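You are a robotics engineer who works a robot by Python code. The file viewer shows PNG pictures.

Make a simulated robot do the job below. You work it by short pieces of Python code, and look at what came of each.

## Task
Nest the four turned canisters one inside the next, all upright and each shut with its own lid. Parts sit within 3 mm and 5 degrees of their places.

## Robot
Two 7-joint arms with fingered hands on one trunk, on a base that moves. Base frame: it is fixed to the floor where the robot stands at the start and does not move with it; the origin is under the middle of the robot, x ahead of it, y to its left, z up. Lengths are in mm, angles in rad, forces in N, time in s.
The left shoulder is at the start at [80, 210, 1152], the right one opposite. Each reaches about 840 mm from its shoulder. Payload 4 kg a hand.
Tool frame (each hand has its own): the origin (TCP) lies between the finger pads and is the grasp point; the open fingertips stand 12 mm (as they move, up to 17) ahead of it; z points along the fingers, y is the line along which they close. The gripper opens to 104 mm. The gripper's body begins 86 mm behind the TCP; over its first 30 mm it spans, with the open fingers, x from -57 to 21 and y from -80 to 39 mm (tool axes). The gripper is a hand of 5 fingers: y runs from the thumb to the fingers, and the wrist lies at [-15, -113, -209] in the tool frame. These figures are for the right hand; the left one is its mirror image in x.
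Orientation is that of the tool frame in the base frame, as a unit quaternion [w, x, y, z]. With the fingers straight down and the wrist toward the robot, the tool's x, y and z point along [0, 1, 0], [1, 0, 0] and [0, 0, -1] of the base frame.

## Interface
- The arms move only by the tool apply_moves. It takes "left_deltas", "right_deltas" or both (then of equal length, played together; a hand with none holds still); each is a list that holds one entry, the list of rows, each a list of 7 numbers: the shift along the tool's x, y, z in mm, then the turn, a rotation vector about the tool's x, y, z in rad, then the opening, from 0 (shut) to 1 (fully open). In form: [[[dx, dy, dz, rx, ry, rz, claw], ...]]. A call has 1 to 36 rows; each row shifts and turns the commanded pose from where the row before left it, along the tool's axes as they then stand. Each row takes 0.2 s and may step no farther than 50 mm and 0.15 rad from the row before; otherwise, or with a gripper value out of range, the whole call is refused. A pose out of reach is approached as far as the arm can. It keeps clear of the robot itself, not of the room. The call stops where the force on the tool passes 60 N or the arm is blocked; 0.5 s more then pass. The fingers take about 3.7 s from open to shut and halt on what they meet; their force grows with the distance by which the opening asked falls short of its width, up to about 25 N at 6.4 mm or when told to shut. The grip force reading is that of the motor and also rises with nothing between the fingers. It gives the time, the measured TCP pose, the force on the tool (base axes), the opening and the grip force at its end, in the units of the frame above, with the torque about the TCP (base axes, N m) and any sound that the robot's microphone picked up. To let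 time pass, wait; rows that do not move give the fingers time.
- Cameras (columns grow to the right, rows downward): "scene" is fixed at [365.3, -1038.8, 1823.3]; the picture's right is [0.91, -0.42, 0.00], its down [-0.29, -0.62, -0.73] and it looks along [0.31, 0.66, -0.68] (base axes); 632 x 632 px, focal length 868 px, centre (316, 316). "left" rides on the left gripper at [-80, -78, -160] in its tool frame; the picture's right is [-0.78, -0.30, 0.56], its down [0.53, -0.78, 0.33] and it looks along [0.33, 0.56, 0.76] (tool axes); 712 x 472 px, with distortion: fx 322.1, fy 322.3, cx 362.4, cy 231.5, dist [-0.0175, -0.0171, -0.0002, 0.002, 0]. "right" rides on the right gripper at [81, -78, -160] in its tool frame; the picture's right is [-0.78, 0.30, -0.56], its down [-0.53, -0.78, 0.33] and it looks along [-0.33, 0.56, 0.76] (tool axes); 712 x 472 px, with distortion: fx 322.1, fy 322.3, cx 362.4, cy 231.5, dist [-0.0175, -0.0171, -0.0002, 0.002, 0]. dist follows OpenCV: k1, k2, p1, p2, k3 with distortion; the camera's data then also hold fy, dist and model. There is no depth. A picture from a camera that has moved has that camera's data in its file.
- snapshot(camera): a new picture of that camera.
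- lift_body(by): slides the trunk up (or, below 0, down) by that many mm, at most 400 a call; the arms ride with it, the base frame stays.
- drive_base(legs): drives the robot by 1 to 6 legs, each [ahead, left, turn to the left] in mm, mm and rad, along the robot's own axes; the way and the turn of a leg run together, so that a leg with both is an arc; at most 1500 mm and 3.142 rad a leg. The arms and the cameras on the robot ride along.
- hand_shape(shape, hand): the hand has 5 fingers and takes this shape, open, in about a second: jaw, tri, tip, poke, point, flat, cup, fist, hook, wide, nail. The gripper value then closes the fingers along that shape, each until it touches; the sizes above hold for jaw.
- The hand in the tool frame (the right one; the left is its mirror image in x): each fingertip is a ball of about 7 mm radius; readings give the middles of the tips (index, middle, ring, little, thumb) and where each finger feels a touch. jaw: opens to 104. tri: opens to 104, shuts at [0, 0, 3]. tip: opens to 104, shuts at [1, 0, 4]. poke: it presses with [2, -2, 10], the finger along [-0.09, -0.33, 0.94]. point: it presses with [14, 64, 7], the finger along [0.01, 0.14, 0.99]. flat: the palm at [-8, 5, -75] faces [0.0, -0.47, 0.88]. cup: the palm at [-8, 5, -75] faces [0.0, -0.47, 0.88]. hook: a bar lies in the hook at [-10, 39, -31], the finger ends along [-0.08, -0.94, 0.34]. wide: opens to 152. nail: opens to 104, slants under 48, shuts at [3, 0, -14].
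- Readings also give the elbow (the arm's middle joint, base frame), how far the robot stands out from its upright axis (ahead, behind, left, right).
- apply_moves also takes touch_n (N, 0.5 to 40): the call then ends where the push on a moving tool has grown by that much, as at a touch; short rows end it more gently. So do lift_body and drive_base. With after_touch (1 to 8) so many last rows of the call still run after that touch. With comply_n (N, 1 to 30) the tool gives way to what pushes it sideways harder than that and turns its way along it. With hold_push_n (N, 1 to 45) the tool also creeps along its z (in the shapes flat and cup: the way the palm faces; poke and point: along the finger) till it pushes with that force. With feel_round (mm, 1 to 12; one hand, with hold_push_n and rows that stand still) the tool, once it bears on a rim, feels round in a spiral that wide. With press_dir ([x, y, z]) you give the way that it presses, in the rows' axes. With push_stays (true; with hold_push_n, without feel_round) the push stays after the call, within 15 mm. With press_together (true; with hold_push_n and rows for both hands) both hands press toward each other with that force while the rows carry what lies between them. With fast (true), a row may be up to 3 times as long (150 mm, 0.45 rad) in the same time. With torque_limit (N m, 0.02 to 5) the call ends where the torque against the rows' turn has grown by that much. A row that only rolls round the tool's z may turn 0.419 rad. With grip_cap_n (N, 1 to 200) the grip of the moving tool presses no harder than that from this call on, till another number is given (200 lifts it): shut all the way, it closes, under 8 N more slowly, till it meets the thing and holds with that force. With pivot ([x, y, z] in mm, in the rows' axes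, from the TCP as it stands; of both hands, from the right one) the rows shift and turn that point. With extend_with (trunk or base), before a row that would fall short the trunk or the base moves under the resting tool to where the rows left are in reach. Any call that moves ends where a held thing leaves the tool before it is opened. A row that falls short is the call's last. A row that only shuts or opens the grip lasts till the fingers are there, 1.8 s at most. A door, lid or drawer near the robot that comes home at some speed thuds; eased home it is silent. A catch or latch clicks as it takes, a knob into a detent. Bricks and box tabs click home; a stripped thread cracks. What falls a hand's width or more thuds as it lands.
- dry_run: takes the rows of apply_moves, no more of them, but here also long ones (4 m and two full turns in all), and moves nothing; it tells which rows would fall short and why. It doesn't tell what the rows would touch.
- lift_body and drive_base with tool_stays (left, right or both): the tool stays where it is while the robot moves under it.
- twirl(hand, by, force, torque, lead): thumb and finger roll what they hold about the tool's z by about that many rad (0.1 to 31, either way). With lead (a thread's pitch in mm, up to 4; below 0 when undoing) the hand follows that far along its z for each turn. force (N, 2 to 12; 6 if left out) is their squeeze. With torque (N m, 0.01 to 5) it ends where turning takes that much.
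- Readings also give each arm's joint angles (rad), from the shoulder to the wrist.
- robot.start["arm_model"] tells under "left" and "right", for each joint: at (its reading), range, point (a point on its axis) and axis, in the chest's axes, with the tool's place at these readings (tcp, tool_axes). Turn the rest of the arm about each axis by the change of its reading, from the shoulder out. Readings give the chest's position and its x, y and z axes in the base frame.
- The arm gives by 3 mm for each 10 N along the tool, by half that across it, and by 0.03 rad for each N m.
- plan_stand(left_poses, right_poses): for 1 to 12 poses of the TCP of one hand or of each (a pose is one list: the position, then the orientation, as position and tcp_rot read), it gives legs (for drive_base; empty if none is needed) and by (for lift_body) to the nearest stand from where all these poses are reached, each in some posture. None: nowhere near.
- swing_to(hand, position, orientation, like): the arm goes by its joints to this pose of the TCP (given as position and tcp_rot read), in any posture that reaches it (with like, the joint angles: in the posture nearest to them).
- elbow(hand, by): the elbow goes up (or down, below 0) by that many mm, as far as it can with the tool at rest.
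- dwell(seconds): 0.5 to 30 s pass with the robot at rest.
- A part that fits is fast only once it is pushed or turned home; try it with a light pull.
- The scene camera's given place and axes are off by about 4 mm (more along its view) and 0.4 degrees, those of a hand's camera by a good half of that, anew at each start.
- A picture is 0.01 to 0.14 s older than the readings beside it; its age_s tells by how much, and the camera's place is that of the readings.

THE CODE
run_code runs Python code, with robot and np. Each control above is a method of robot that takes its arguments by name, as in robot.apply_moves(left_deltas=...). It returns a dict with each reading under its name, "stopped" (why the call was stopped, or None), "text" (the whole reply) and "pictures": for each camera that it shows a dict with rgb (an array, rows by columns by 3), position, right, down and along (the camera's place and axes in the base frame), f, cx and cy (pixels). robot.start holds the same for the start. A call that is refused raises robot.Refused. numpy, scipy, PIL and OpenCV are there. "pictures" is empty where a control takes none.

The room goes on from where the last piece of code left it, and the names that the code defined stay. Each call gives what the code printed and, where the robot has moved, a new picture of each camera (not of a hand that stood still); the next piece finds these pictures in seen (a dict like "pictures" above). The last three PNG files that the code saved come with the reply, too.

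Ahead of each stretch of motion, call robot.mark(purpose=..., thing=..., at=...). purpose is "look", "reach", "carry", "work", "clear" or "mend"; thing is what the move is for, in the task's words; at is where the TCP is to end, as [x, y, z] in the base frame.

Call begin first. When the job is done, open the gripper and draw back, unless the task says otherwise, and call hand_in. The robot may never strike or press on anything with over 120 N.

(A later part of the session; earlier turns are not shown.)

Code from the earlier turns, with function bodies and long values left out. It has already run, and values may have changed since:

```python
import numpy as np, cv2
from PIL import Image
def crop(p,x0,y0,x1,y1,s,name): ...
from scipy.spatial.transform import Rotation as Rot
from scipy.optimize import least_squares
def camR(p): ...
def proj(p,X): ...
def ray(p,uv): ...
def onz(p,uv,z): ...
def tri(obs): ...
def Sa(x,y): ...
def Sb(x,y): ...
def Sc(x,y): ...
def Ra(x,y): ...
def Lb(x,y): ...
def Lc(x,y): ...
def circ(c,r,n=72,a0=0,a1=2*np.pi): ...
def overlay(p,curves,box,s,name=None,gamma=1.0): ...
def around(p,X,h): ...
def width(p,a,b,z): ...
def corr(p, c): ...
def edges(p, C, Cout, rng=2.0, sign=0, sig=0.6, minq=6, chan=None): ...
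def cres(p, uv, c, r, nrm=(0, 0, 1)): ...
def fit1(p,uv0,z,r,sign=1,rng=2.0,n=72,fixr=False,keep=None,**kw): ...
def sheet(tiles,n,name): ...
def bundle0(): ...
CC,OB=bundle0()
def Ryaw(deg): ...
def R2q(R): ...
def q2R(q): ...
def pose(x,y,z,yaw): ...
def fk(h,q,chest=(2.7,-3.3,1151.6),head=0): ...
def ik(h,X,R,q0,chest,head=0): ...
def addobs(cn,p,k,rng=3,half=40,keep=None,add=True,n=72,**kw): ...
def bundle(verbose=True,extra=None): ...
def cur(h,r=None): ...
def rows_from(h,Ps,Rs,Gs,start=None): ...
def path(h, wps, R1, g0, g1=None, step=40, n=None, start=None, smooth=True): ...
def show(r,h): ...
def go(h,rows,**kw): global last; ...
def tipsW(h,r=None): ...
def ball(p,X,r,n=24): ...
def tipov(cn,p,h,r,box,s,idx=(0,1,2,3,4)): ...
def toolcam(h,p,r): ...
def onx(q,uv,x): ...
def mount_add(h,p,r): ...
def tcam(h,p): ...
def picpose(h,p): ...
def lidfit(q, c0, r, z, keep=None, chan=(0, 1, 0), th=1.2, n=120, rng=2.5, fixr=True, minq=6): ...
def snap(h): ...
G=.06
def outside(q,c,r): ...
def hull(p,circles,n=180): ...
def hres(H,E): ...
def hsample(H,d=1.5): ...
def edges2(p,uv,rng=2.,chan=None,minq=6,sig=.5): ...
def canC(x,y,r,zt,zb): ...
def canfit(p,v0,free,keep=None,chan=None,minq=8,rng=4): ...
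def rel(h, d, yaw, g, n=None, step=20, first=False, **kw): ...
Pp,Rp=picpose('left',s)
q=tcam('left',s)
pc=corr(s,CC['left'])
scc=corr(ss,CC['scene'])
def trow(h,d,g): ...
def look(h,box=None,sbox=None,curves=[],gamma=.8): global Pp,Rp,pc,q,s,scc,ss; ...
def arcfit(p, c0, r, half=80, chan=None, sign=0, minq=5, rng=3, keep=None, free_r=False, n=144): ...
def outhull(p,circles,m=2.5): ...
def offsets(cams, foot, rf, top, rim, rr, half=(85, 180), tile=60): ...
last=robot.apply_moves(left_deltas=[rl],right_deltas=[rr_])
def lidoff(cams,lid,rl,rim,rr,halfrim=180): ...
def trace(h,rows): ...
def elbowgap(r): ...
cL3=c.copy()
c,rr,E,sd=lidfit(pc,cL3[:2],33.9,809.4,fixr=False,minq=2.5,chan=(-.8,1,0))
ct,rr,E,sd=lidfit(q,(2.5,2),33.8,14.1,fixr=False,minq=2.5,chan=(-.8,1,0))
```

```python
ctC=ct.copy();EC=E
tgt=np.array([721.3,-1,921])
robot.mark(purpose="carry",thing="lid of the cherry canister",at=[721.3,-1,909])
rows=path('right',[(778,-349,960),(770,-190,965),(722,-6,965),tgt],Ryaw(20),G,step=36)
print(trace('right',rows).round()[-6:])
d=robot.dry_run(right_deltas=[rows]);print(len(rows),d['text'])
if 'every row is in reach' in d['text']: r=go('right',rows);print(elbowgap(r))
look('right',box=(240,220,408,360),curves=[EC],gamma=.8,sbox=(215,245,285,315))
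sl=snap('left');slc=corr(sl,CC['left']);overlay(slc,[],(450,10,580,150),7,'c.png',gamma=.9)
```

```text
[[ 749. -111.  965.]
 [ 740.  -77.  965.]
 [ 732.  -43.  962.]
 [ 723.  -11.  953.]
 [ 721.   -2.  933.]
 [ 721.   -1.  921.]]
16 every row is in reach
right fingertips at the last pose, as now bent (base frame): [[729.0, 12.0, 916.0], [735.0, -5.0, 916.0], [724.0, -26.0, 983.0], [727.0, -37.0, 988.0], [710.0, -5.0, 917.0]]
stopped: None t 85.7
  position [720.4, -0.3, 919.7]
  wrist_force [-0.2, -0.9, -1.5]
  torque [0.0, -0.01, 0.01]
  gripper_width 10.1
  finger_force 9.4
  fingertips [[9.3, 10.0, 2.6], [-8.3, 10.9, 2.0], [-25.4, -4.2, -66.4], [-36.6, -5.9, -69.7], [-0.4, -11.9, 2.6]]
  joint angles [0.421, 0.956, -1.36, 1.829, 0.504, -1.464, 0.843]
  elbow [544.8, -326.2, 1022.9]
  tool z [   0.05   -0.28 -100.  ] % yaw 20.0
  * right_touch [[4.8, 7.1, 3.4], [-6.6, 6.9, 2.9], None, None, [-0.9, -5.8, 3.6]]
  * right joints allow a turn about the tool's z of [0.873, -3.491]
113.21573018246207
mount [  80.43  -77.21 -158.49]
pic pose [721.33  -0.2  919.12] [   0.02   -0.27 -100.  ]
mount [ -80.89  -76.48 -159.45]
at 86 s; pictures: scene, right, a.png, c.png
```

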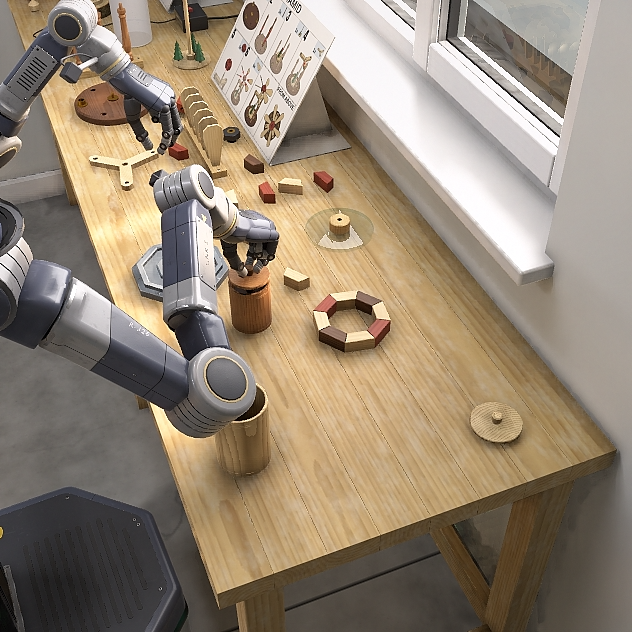

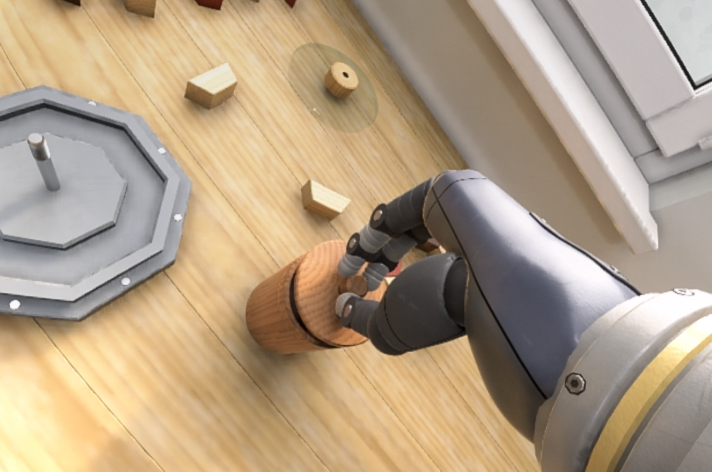

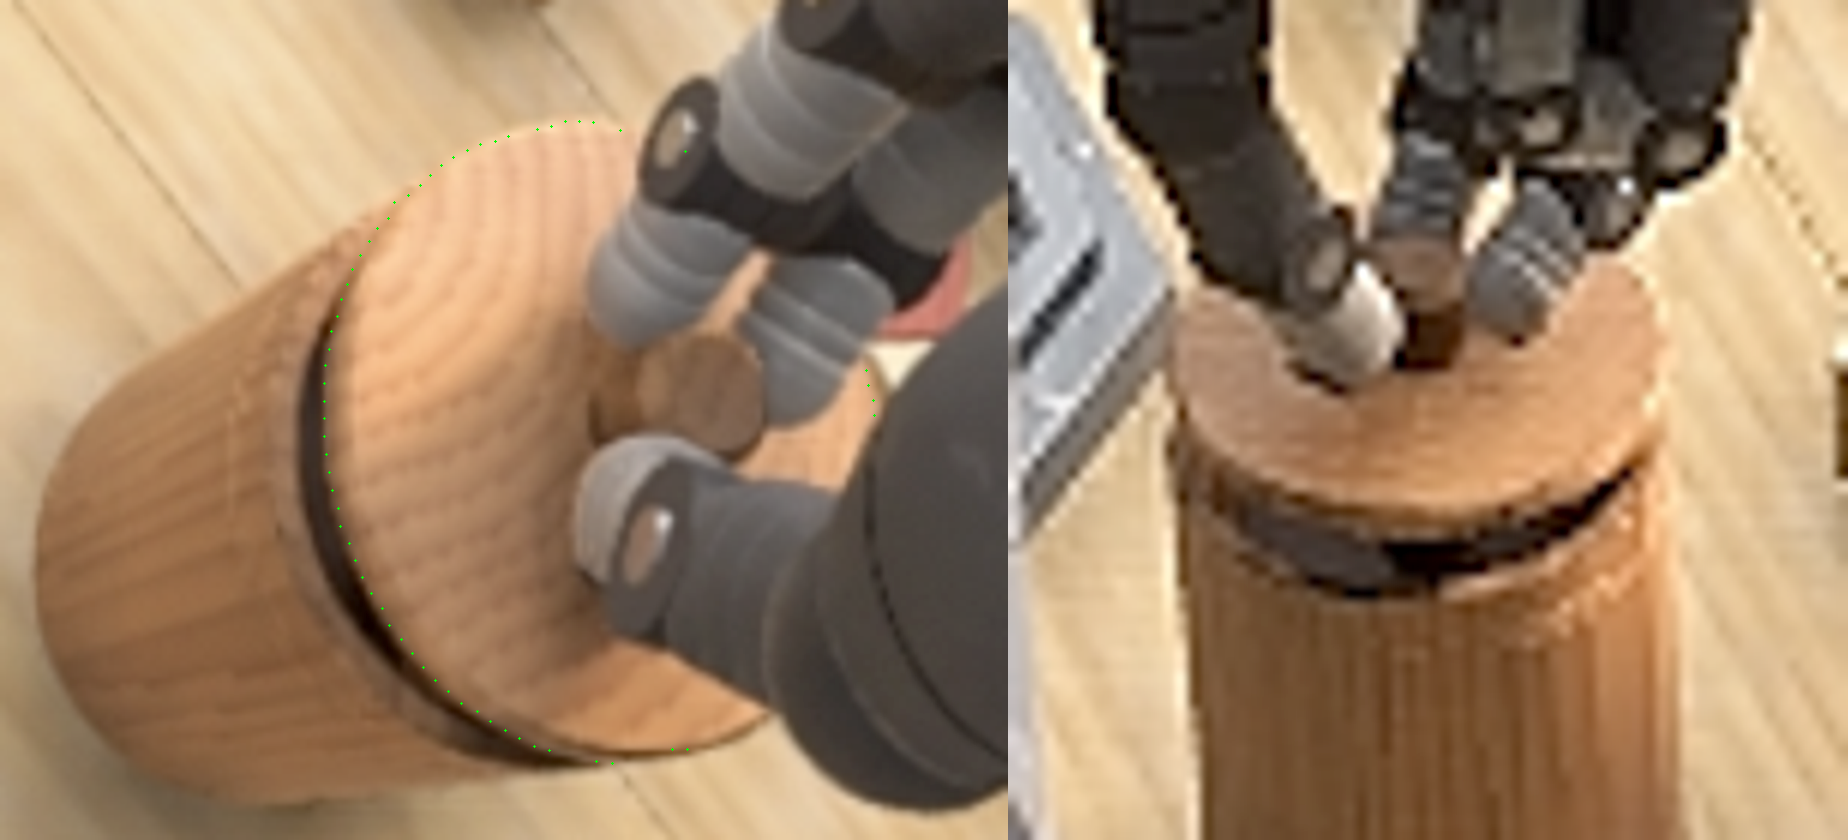

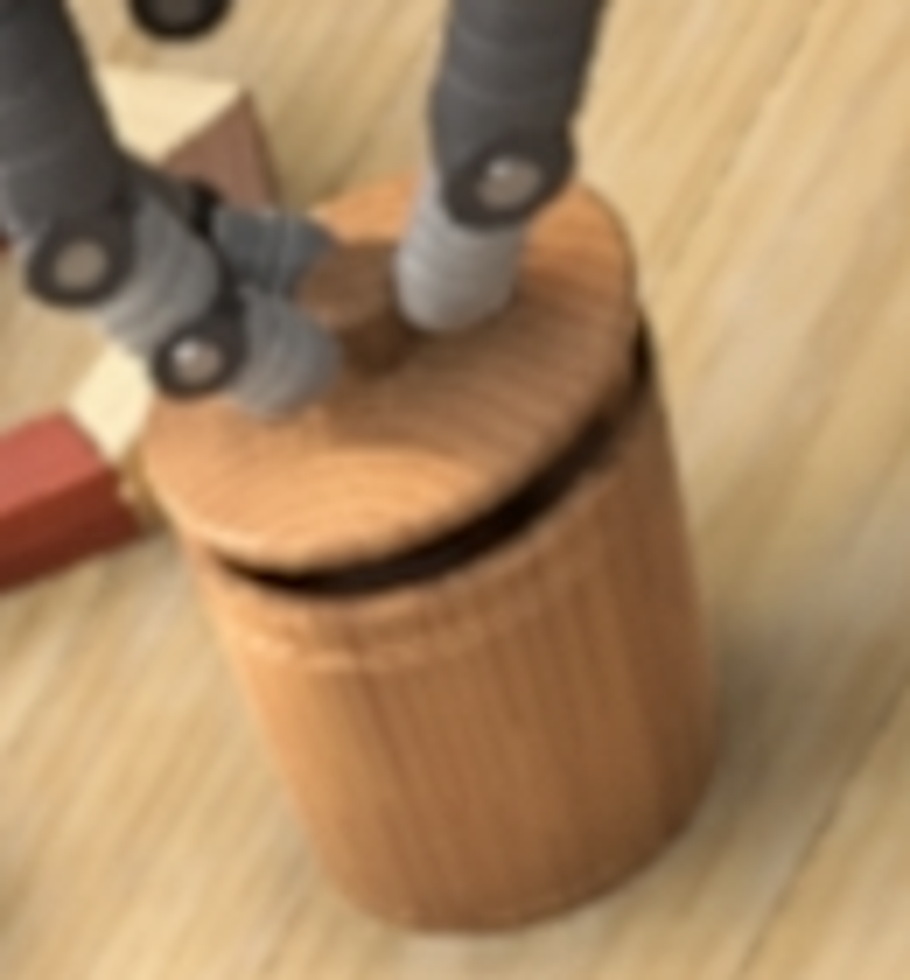

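```python
def tcirc(c,r,tx,ty,dz=0,n=180):
    R=Rot.from_rotvec([tx,ty,0]).as_matrix();return np.array(c)+circ([0,0,dz],r,n)@R.T
def lidC(v,r): return [tcirc(v[:3],r,v[3],v[4],1.),tcirc(v[:3],r,v[3],v[4],-1.2)]
def joint(cams,can0,lid0,r,name='b.png'):
    # register each camera on the canister's outline, then fit the lid's place and tilt in all
    cs=[];Ec=[]
    for nme,p,w,ch,mq in cams:
        v,E=canfit(p,can0,[0,1],chan=ch,minq=mq,rng=3.5,keep=outhull(p,lidC(np.r_[lid0,0,0],r),5))
        p2=dict(p);p2['position']=p['position']+np.r_[np.array(can0[:2])-v[:2],0];cs.append(p2);Ec.append(E)
    v=np.r_[lid0,0,0]
    for it in range(3):
        Es=[edges2(p,hsample(hull(p,lidC(v,r))),2.5 if it==0 else 1.5,None,5) for p in cs]
        f=least_squares(lambda u:np.concatenate([c[2]*hres(hull(p,lidC(u,r)),E) for p,E,c in zip(cs,Es,cams)]),v,loss='cauchy',f_scale=.3,x_scale=[1,1,1,.03,.03]);v=f.x
    print('lid',v[:3],'tilt deg',np.degrees(v[3:]),'need',np.array(can0[:2])-v[:2])
    T=[]
    for p,E,E2 in zip(cs,Es,Ec):
        hh=int(2.0*r*p['f']/np.linalg.norm(v[:3]-p['position']))+8
        T.append(cv2.resize(overlay(p,[E[abs(hres(hull(p,lidC(v,r)),E))<.7],E2,hsample(hull(p,lidC(v,r)),5),tcirc(v[:3],5.7,v[3],v[4],15.5,24)],around(p,v[:3]-[0,0,25],hh),max(2,320//hh),gamma=.9),(640,640)))
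    sheet(T,len(T),name);return v
ch=(-.5,1,0)
v=joint([('right',pc,1,ch,4),('scene',scc,.6,ch,4),('left',slc,1,ch,4)],[724.5,1.2,34.2,889.6,801.5],np.array([723.8,2.2,905.3]),34.1)
```

```text
can [723.02   2.36  34.2  889.6  801.5 ] 95 0.25
can [725.06   0.97  34.2  889.6  801.5 ] 79 0.17
can [724.88  -0.71  34.2  889.6  801.5 ] 92 0.24
lid [725.01   0.9  903.97] tilt deg [-0.89 -0.44] need [-0.51  0.3 ]
at 86 s; pictures: b.png
```

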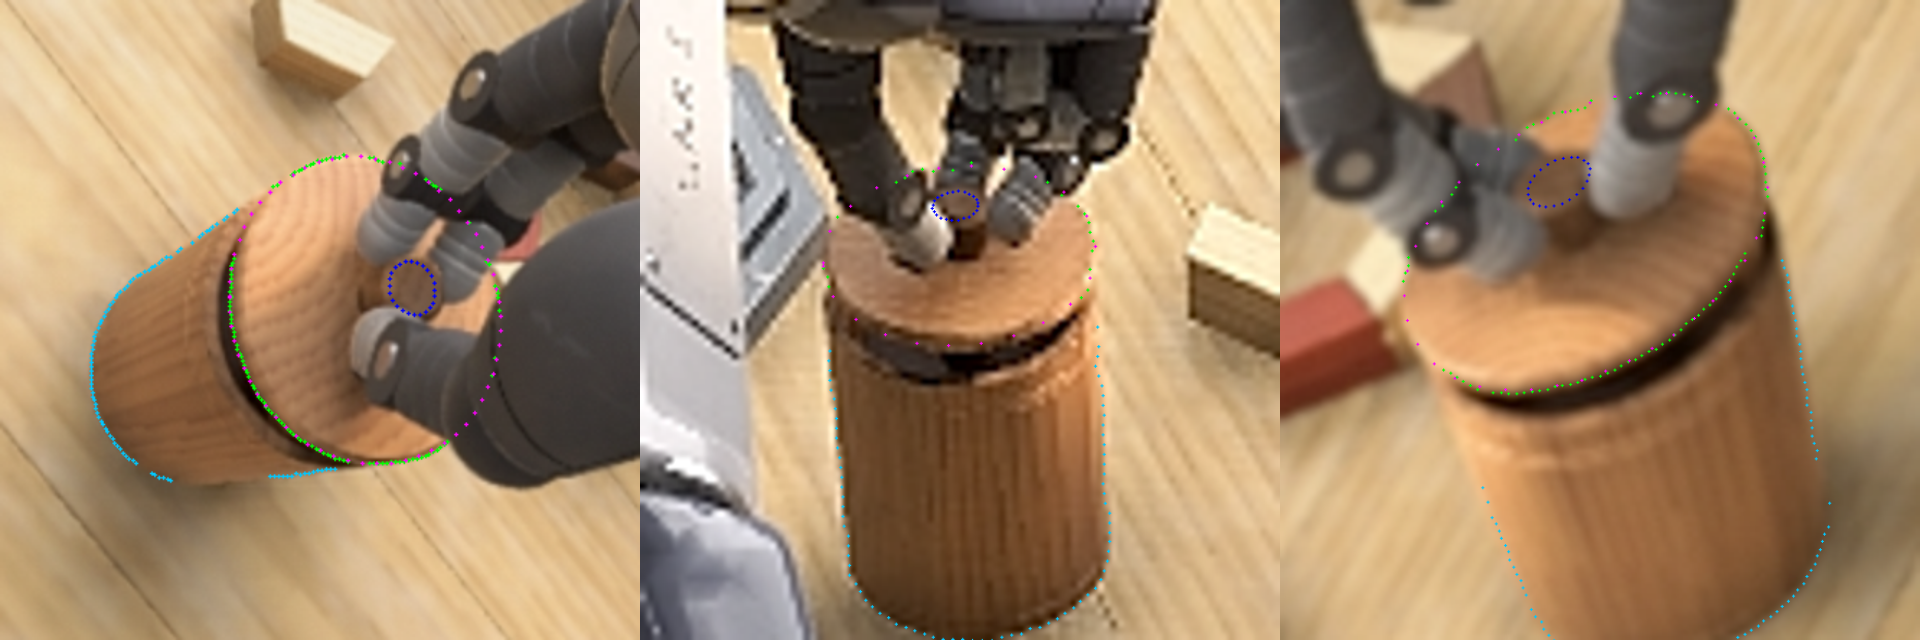

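```python
r=go('right',[trow('right',(-.3,.2,-2),G),[0,0,2,0,0,0,G]]+[[0,0,1.2,0,0,0,G]]*14,touch_n=3)
look('right',box=(240,220,408,360),curves=[EC],gamma=.8,sbox=(215,245,285,315))
sl=snap('left');slc=corr(sl,CC['left']);overlay(slc,[],(450,10,580,150),7,'c.png',gamma=.9)
```

```text
stopped: stopped in row 11 (right hand): the force on the tool changed by as much as was asked; the commanded pose now lies on the row's line, as far along as the tool got t 88.3
  position [721.9, 0.8, 908.0]
  wrist_force [-1.2, -0.1, 1.5]
  torque [-0.01, -0.03, 0.03]
  gripper_width 10.8
  finger_force 10.3
  fingertips [[9.3, 10.0, 2.6], [-8.3, 10.9, 2.0], [-25.4, -4.2, -66.4], [-36.6, -5.9, -69.7], [0.1, -12.2, 1.5]]
  joint angles [0.428, 0.932, -1.379, 1.817, 0.478, -1.44, 0.841]
  elbow [539.2, -325.6, 1020.6]
  tool z [   0.33   -0.23 -100.  ] % yaw 20.0
  * right_touch [[5.2, 6.2, 4.0], [-6.1, 7.0, 2.7], None, None, [-0.6, -6.0, 2.1]]
  * right joints allow a turn about the tool's z of [0.873, -3.491]
  * stopped in row 11 (right hand) the force on the tool changed by as much as was asked; the commanded pose now lies on the row's line, as far along as the tool got
mount [  79.48  -78.78 -160.64]
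pic pose [721.42  -0.2  909.25] [   0.16   -0.01 -100.  ]
mount [ -81.02  -76.91 -159.27]
at 88 s; pictures: scene, right, a.png, c.png
```

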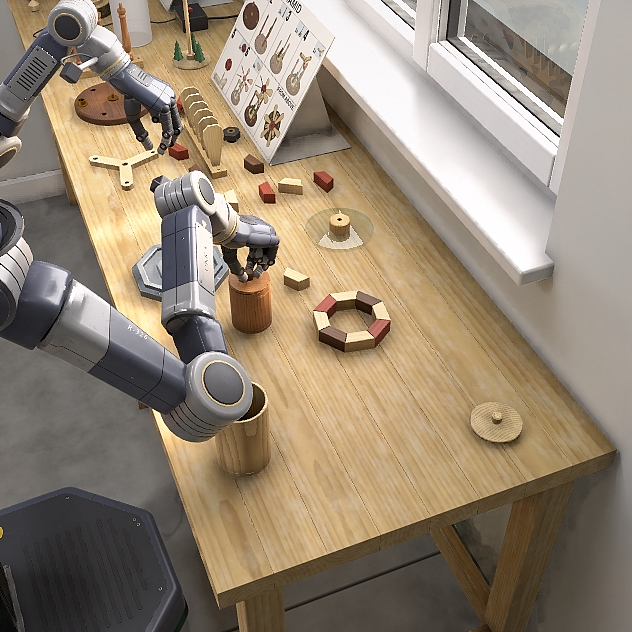

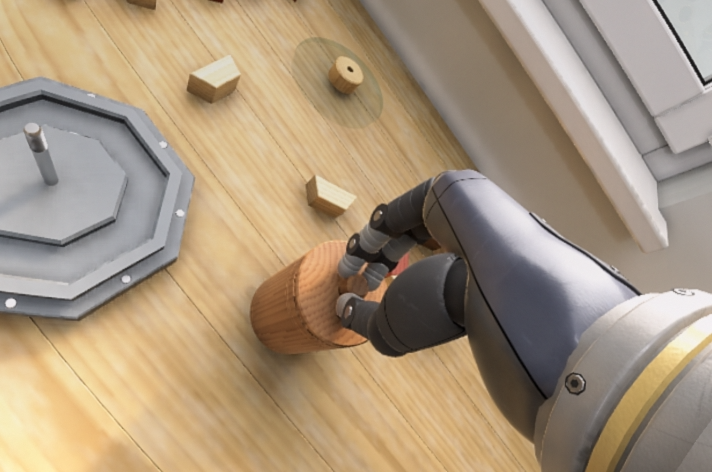

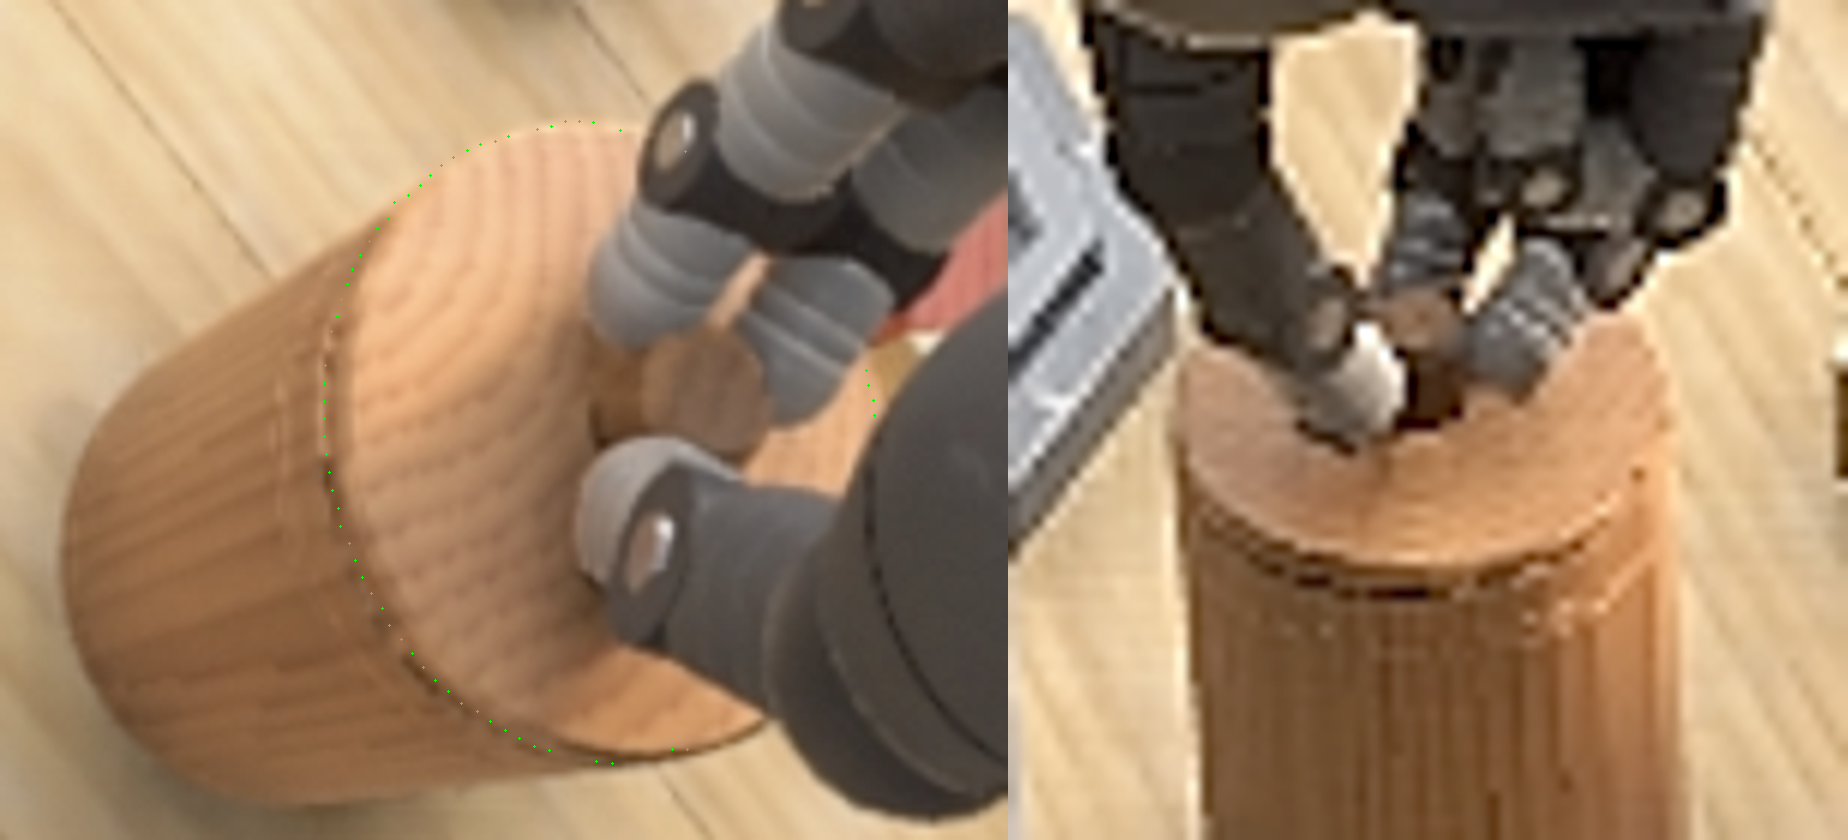

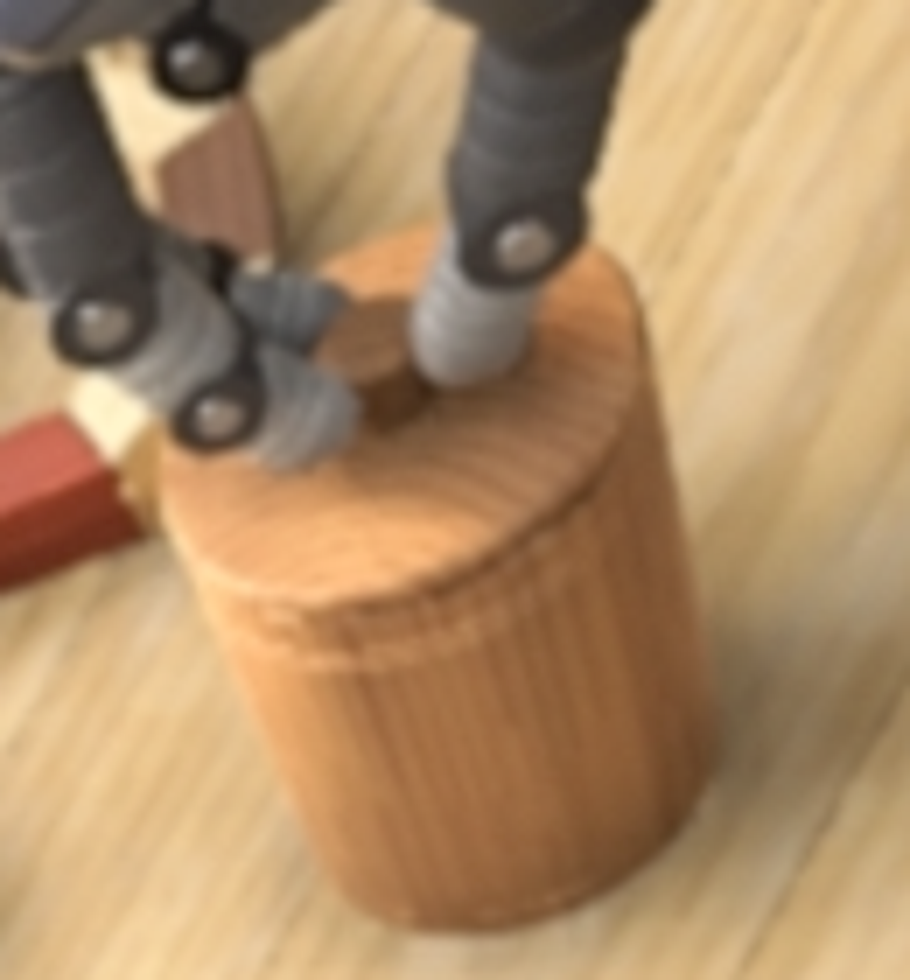

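```python
robot.mark(purpose="work",thing="lid of the cherry canister",at=[721.5,0,903])
r=go('right',[[0,0,1.0,0,0,0,G]]*14,touch_n=15)
look('right',box=(240,220,408,360),curves=[EC],gamma=.8,sbox=(215,255,299,339))
vC,EcC=canfit(q,[1.5,2.5,34,12.5,101],[0,1,2,4],chan=(-.3,1,0),minq=6,keep=lambda E:E[:,0]<340)
sl=snap('left');slc=corr(sl,CC['left']);a=overlay(slc,[],(450,10,580,150),7,gamma=.9);Image.fromarray(a).save('c.png')
if r.get('heard')=='snap':
    robot.mark(purpose="work",thing="cherry canister, light pull on its lid",at=[721.5,0,917])
    r=go('right',[[0,0,-3,0,0,0,G],[0,0,-4,0,0,0,G],[0,0,-6,0,0,0,G]])
    look('right',box=(240,220,408,360),curves=[EcC],gamma=.8,sbox=(215,255,299,339))
    sl=snap('left');slc=corr(sl,CC['left']);Image.fromarray(np.hstack([a,overlay(slc,[],(450,10,580,150),7,gamma=.9)])).save('c.png')
```

```text
stopped: stopped in row 13 (right hand): the force on the tool changed by as much as was asked; the commanded pose now lies on the row's line, as far along as the tool got t 91.4
  position [720.7, 1.0, 906.0]
  wrist_force [-0.6, 0.0, 3.3]
  torque [0.0, 0.0, 0.04]
  gripper_width 9.4
  finger_force 10.0
  fingertips [[9.3, 10.0, 2.6], [-8.6, 10.1, 3.9], [-25.4, -4.2, -66.4], [-36.6, -5.9, -69.7], [-0.6, -11.7, 2.8]]
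  joint angles [0.428, 0.923, -1.377, 1.813, 0.471, -1.435, 0.836]
  elbow [535.3, -326.1, 1016.2]
  tool z [   0.16   -0.11 -100.  ] % yaw 20.0
  * right_touch [[5.0, 6.7, 3.6], [-6.2, 6.6, 4.2], None, None, [-1.5, -5.4, 3.2]]
  * right joints allow a turn about the tool's z of [0.873, -3.491]
  * heard snap
  * stopped in row 13 (right hand) the force on the tool changed by as much as was asked; the commanded pose now lies on the row's line, as far along as the tool got
mount [  80.49  -78.38 -160.82]
pic pose [720.42   0.9  907.49] [   0.09   -0.03 -100.  ]
can [ 3.16  0.52 33.13 12.5  95.75] 110 0.21
mount [ -80.97  -76.42 -159.45]
stopped: None t 92.5
  position [720.8, -0.2, 916.3]
  wrist_force [0.3, 0.7, -0.9]
  torque [-0.02, 0.02, 0.02]
  gripper_width 8.7
  finger_force 9.8
  fingertips [[9.0, 9.0, 4.1], [-8.6, 10.1, 3.9], [-25.4, -4.2, -66.4], [-36.6, -5.9, -69.7], [-0.2, -10.9, 2.6]]
  joint angles [0.417, 0.941, -1.353, 1.826, 0.49, -1.464, 0.834]
  elbow [541.7, -326.5, 1019.0]
  tool z [   0.05   -0.28 -100.  ] % yaw 20.0
  * right_touch [[5.2, 7.0, 3.5], [-5.8, 7.5, 4.1], None, None, [-1.1, -6.2, 2.3]]
  * right joints allow a turn about the tool's z of [0.873, -3.491]
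mount [  80.66  -77.55 -159.19]
pic pose [721.39   0.2  916.25] [   0.09   -0.15 -100.  ]
mount [ -80.74  -76.76 -159.39]
at 92 s; pictures: scene, right, a.png, c.png
```

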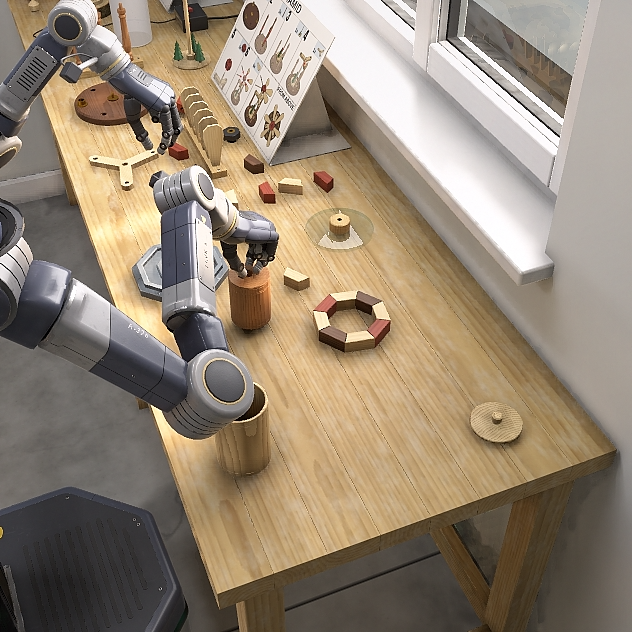

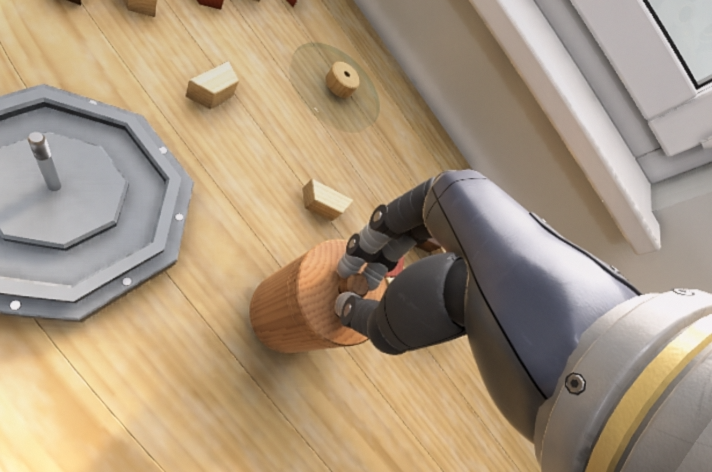

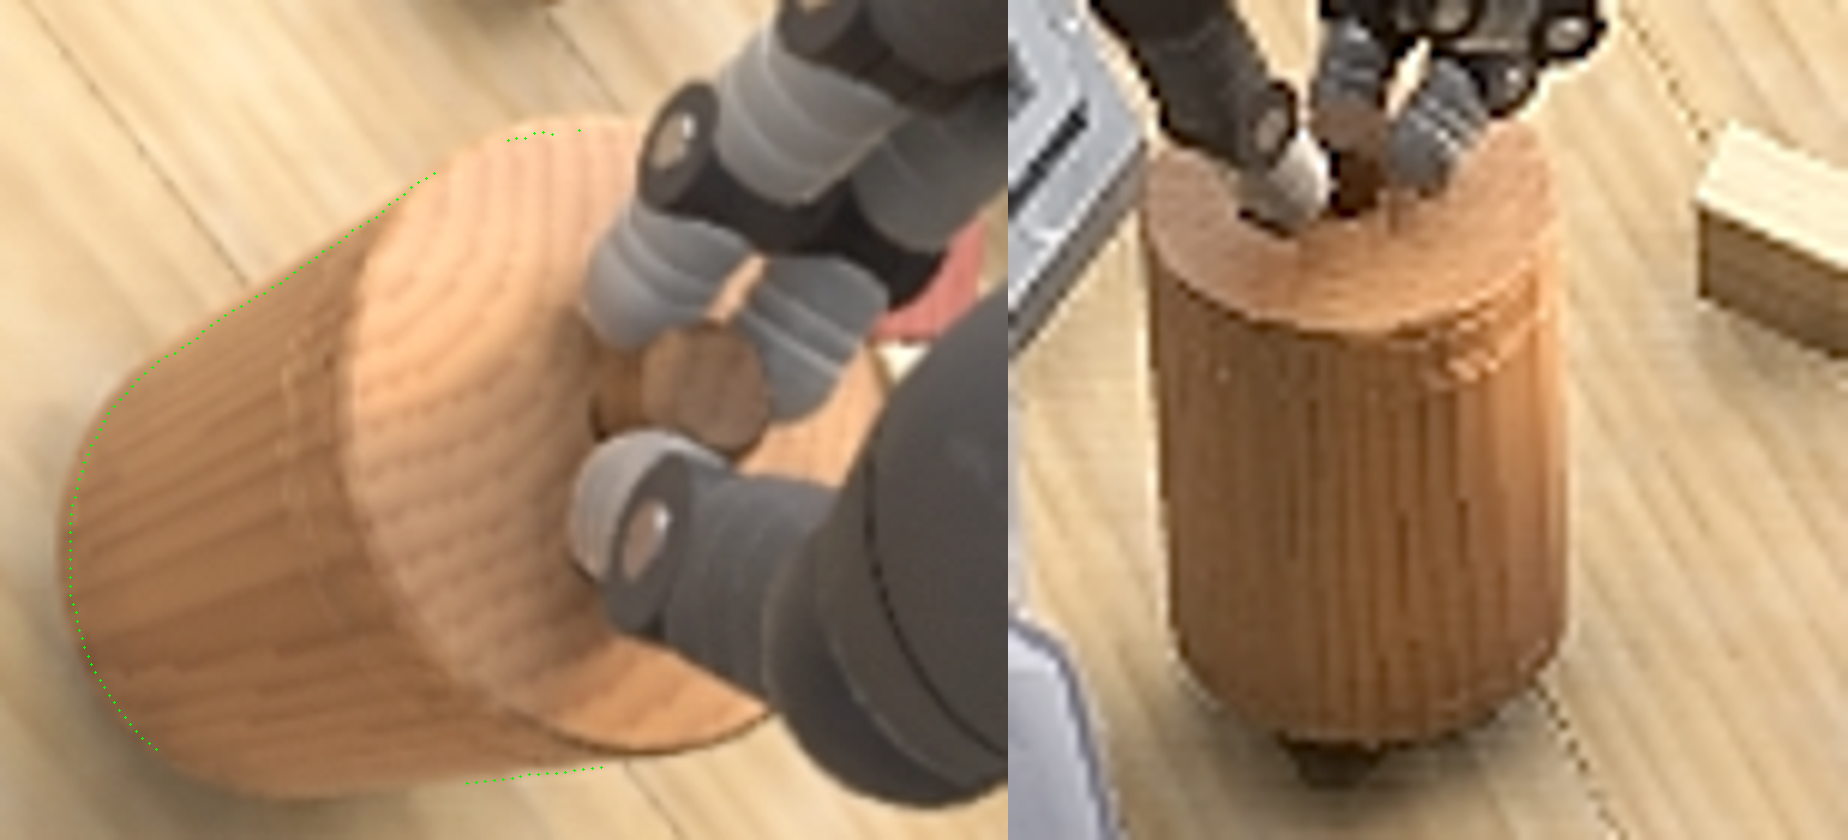

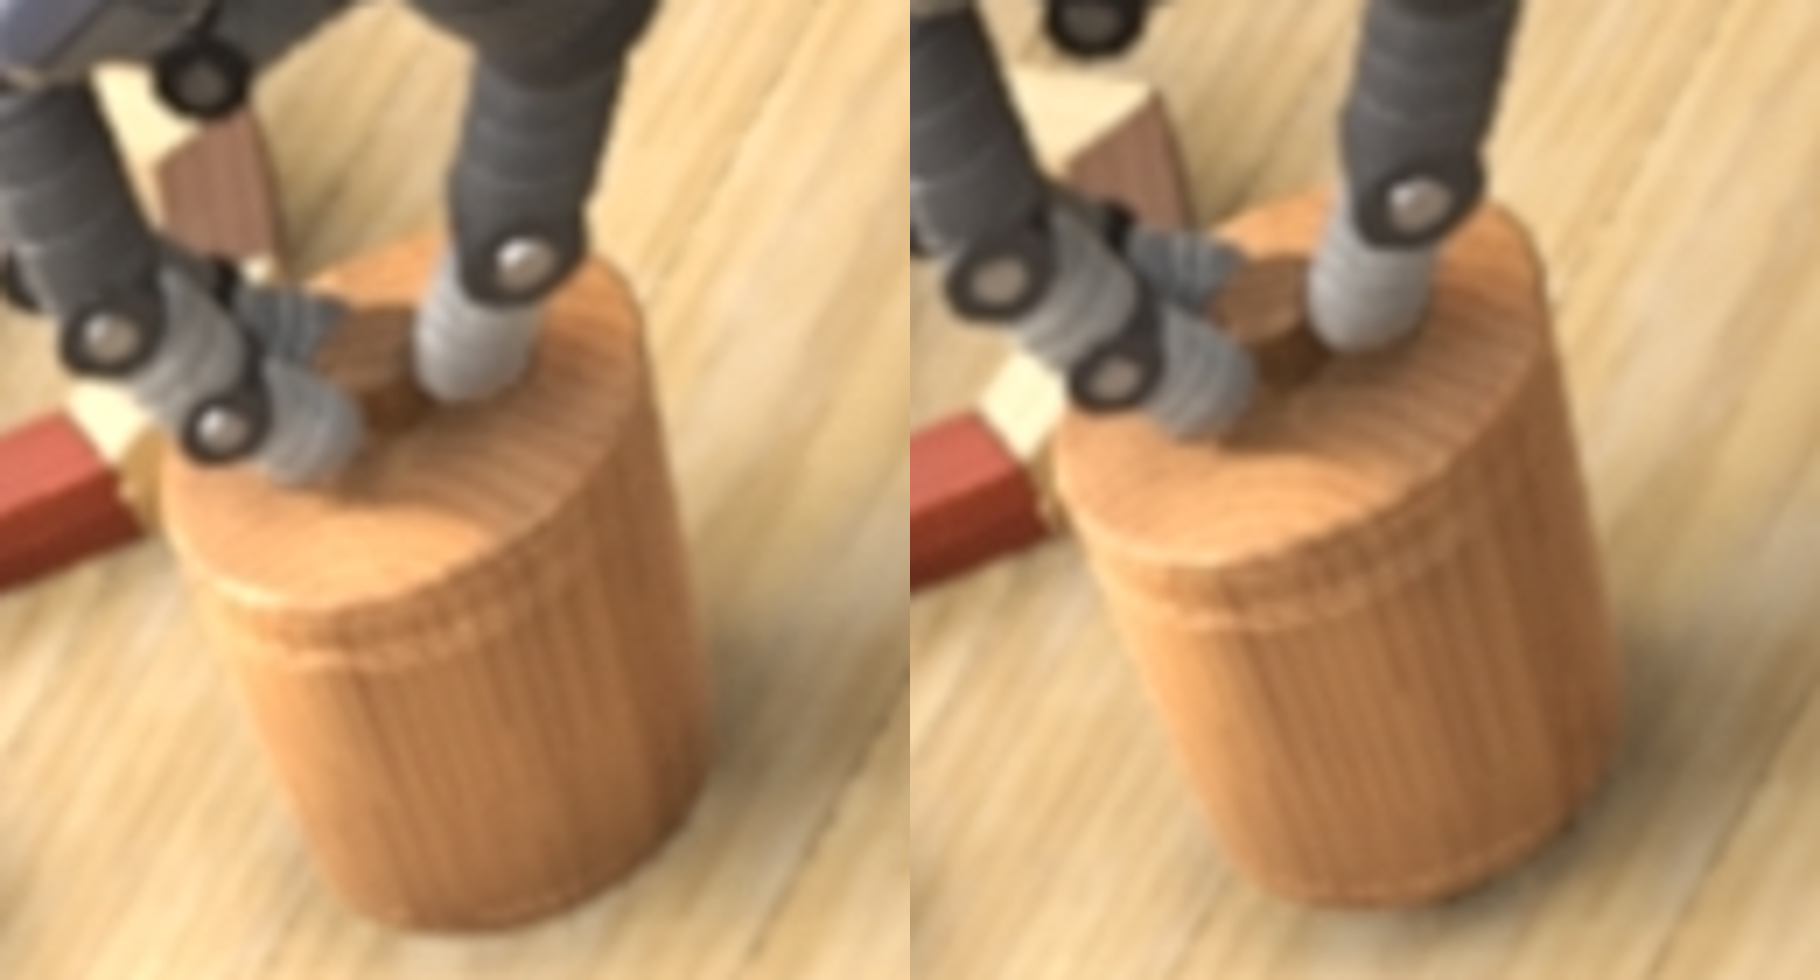

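```python
O=OB['rim oak']
def follow(h,rows):
    qq=np.array(last[h+'_joint angles']);ch=np.array(last['chest position']);p,R,_,_=fk(h,qq,ch);out=[]
    for w in rows:
        p=p+R@np.array(w[:3]);R=R@Rot.from_rotvec(w[3:6]).as_matrix()
        for it in range(6):
            x,r_,P,A=fk(h,qq,ch);J=np.vstack([np.cross(A,x-P).T/300,A.T]);e=np.r_[(p-x)/300,cv2.Rodrigues(R@r_.T)[0].ravel()]
            qq=qq+np.linalg.pinv(J)@e
        out.append(np.r_[qq,P[3]])
    return np.array(out)
for yaw in (30,20,5,-10):
    tgt=np.array([O[0]-2,O[1]+.5,1042])-Ryaw(yaw)@np.array([1.5,2.5,0])
    rows=path('right',[(720,-3,1062),(tgt[0]+3,tgt[1]+7,1062),tgt],Ryaw(yaw),G,step=26)
    rows2=rows+[[0,0,33,0,0,0,G]]*4
    d=robot.dry_run(right_deltas=[rows2]);print(yaw,len(rows),d['text'].split('\n')[0]);print(follow('right',rows2)[[-6,-5,-3,-1]])
```

```text
30 18 every row is in reach
[[   1.28    0.91   -0.74    2.23    1.34   -1.91    0.01  381.23 -429.92 1008.65]
 [   1.31    0.88   -0.76    2.24    1.32   -1.91   -0.03  373.98 -424.51 1000.83]
 [   1.46    0.59   -0.97    2.26    1.07   -1.84   -0.28  331.17 -364.98  947.43]
 [   1.69    0.27   -1.19    2.2     0.8    -1.78   -0.61  302.28 -275.92  911.62]]
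20 18 every row is in reach
[[   1.26    0.91   -0.75    2.3     1.24   -1.94    0.18  385.1  -428.38 1007.96]
 [   1.29    0.87   -0.77    2.3     1.21   -1.93    0.14  376.97 -422.7   999.59]
 [   1.47    0.56   -1.      2.32    0.93   -1.84   -0.13  328.3  -357.36  942.85]
 [   1.79    0.16   -1.28    2.27    0.63   -1.77   -0.52  301.73 -244.34  905.92]]
5 18 every row is in reach
[[   1.2     0.93   -0.76    2.38    1.07   -2.01    0.45  399.2  -427.82 1011.96]
 [   1.23    0.89   -0.79    2.38    1.04   -2.      0.42  389.68 -422.77 1003.11]
 [   1.46    0.54   -1.1     2.41    0.72   -1.85    0.14  327.84 -355.52  941.79]
 [   2.19    0.18   -1.79    2.35    0.43   -1.67   -0.24  280.55 -242.15  908.34]]
-10 18 every row is in reach
[[   1.1     0.97   -0.8     2.42    0.91   -2.14    0.74  423.94 -426.87 1021.85]
 [   1.14    0.93   -0.84    2.43    0.87   -2.12    0.72  413.5  -424.03 1013.42]
 [   1.41    0.6    -1.23    2.46    0.52   -1.89    0.49  336.4  -372.69  952.48]
 [   2.06    0.35   -1.9     2.39    0.25   -1.6     0.24  261.49 -293.64  923.15]]
at 92 s; pictures: scene
```

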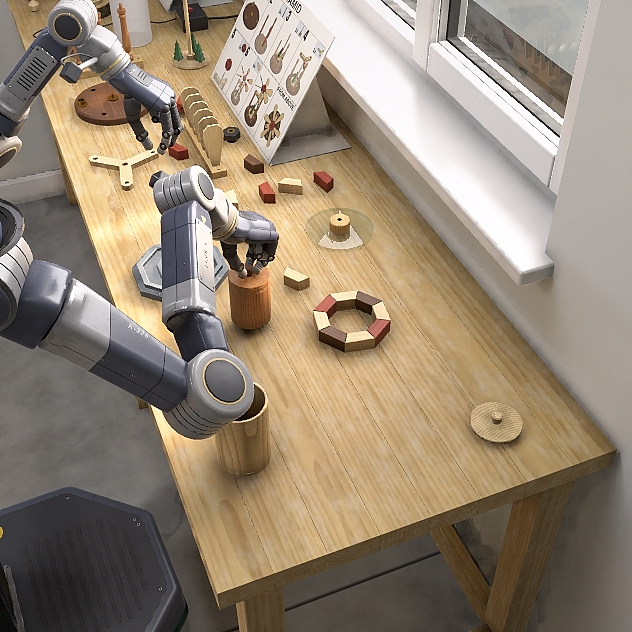

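```python
tgt=np.array([O[0]-2,O[1]+.5,1046])-Ryaw(30)@np.array([1.5,2.5,0])
robot.mark(purpose="carry",thing="shut cherry canister into the largest canister",at=[float(tgt[0]),float(tgt[1]),912])
rows=path('right',[(718,-8,985),(680,-100,1062),(tgt[0]+5,tgt[1]+10,1062),tgt],Ryaw(30),G,step=25)
tr=trace('right',rows);print(tr.round()[-9:]);assert (tr[np.linalg.norm(tr[:,:2]-O[:2],axis=1)<110,2]>1045).all()
d=robot.dry_run(right_deltas=[rows]);print(len(rows),d['text'])
if 'every row is in reach' in d['text']: r=go('right',rows)
look('right',box=(200,230,380,398),curves=[EcC],gamma=.8,sbox=(175,320,295,440))
foot=Pp+Rp@np.array([1.5,2.5,104]);print(foot)
x=offsets([('right',pc,1),('scene',scc,.8)],foot,34.2,92,O,36.1)
```

```text
[[ 674. -113. 1054.]
 [ 663. -135. 1059.]
 [ 653. -158. 1061.]
 [ 643. -180. 1062.]
 [ 632. -203. 1062.]
 [ 622. -225. 1061.]
 [ 611. -248. 1059.]
 [ 605. -261. 1053.]
 [ 603. -266. 1046.]]
17 every row is in reach
right fingertips at the last pose, as now bent (base frame): [[608.0, -253.0, 1042.0], [617.0, -268.0, 1042.0], [612.0, -290.0, 1112.0], [617.0, -301.0, 1116.0], [594.0, -272.0, 1043.0]]
stopped: None t 96.3
  position [604.3, -267.3, 1047.2]
  wrist_force [0.1, -0.6, -1.6]
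  torque [0.0, 0.01, -0.01]
  gripper_width 10.0
  finger_force 10.2
  fingertips [[9.0, 9.0, 4.1], [-7.9, 10.4, 2.5], [-25.4, -4.2, -66.4], [-36.6, -5.9, -69.7], [-1.4, -12.0, 2.3]]
  joint angles [1.456, 1.051, -0.937, 2.229, 1.442, -1.712, 0.026]
  elbow [346.2, -465.1, 1041.5]
  tool z [  -0.32    0.65 -100.  ] % yaw 29.7
  * right_touch [[5.5, 7.1, 3.2], [-6.4, 7.1, 2.5], None, None, [-1.0, -6.0, 2.3]]
  * right joints allow a turn about the tool's z of [1.396, -2.269]
mount [  80.91  -78.05 -158.76]
pic pose [ 604.23 -267.06 1046.76] [  -0.35    0.58 -100.  ]
[ 605.29 -263.92  942.78]
right
  arc [ 605.31 -265.26  942.78] 34.2 59 0.17
  arc [ 604.4  -262.61  920.26] 36.1 63 0.17
  need shift [-0.91  2.65] slope [-0.41  0.11]
scene
  arc [ 607.98 -266.78  942.78] 34.2 57 0.19
  arc [ 605.78 -263.45  920.26] 36.1 72 0.16
  need shift [-2.2   3.33] slope [-0.28 -0.88]
shift, dz [-1.67  2.72 -0.7 ]
at 96 s; pictures: scene, right, a.png, b.png
```

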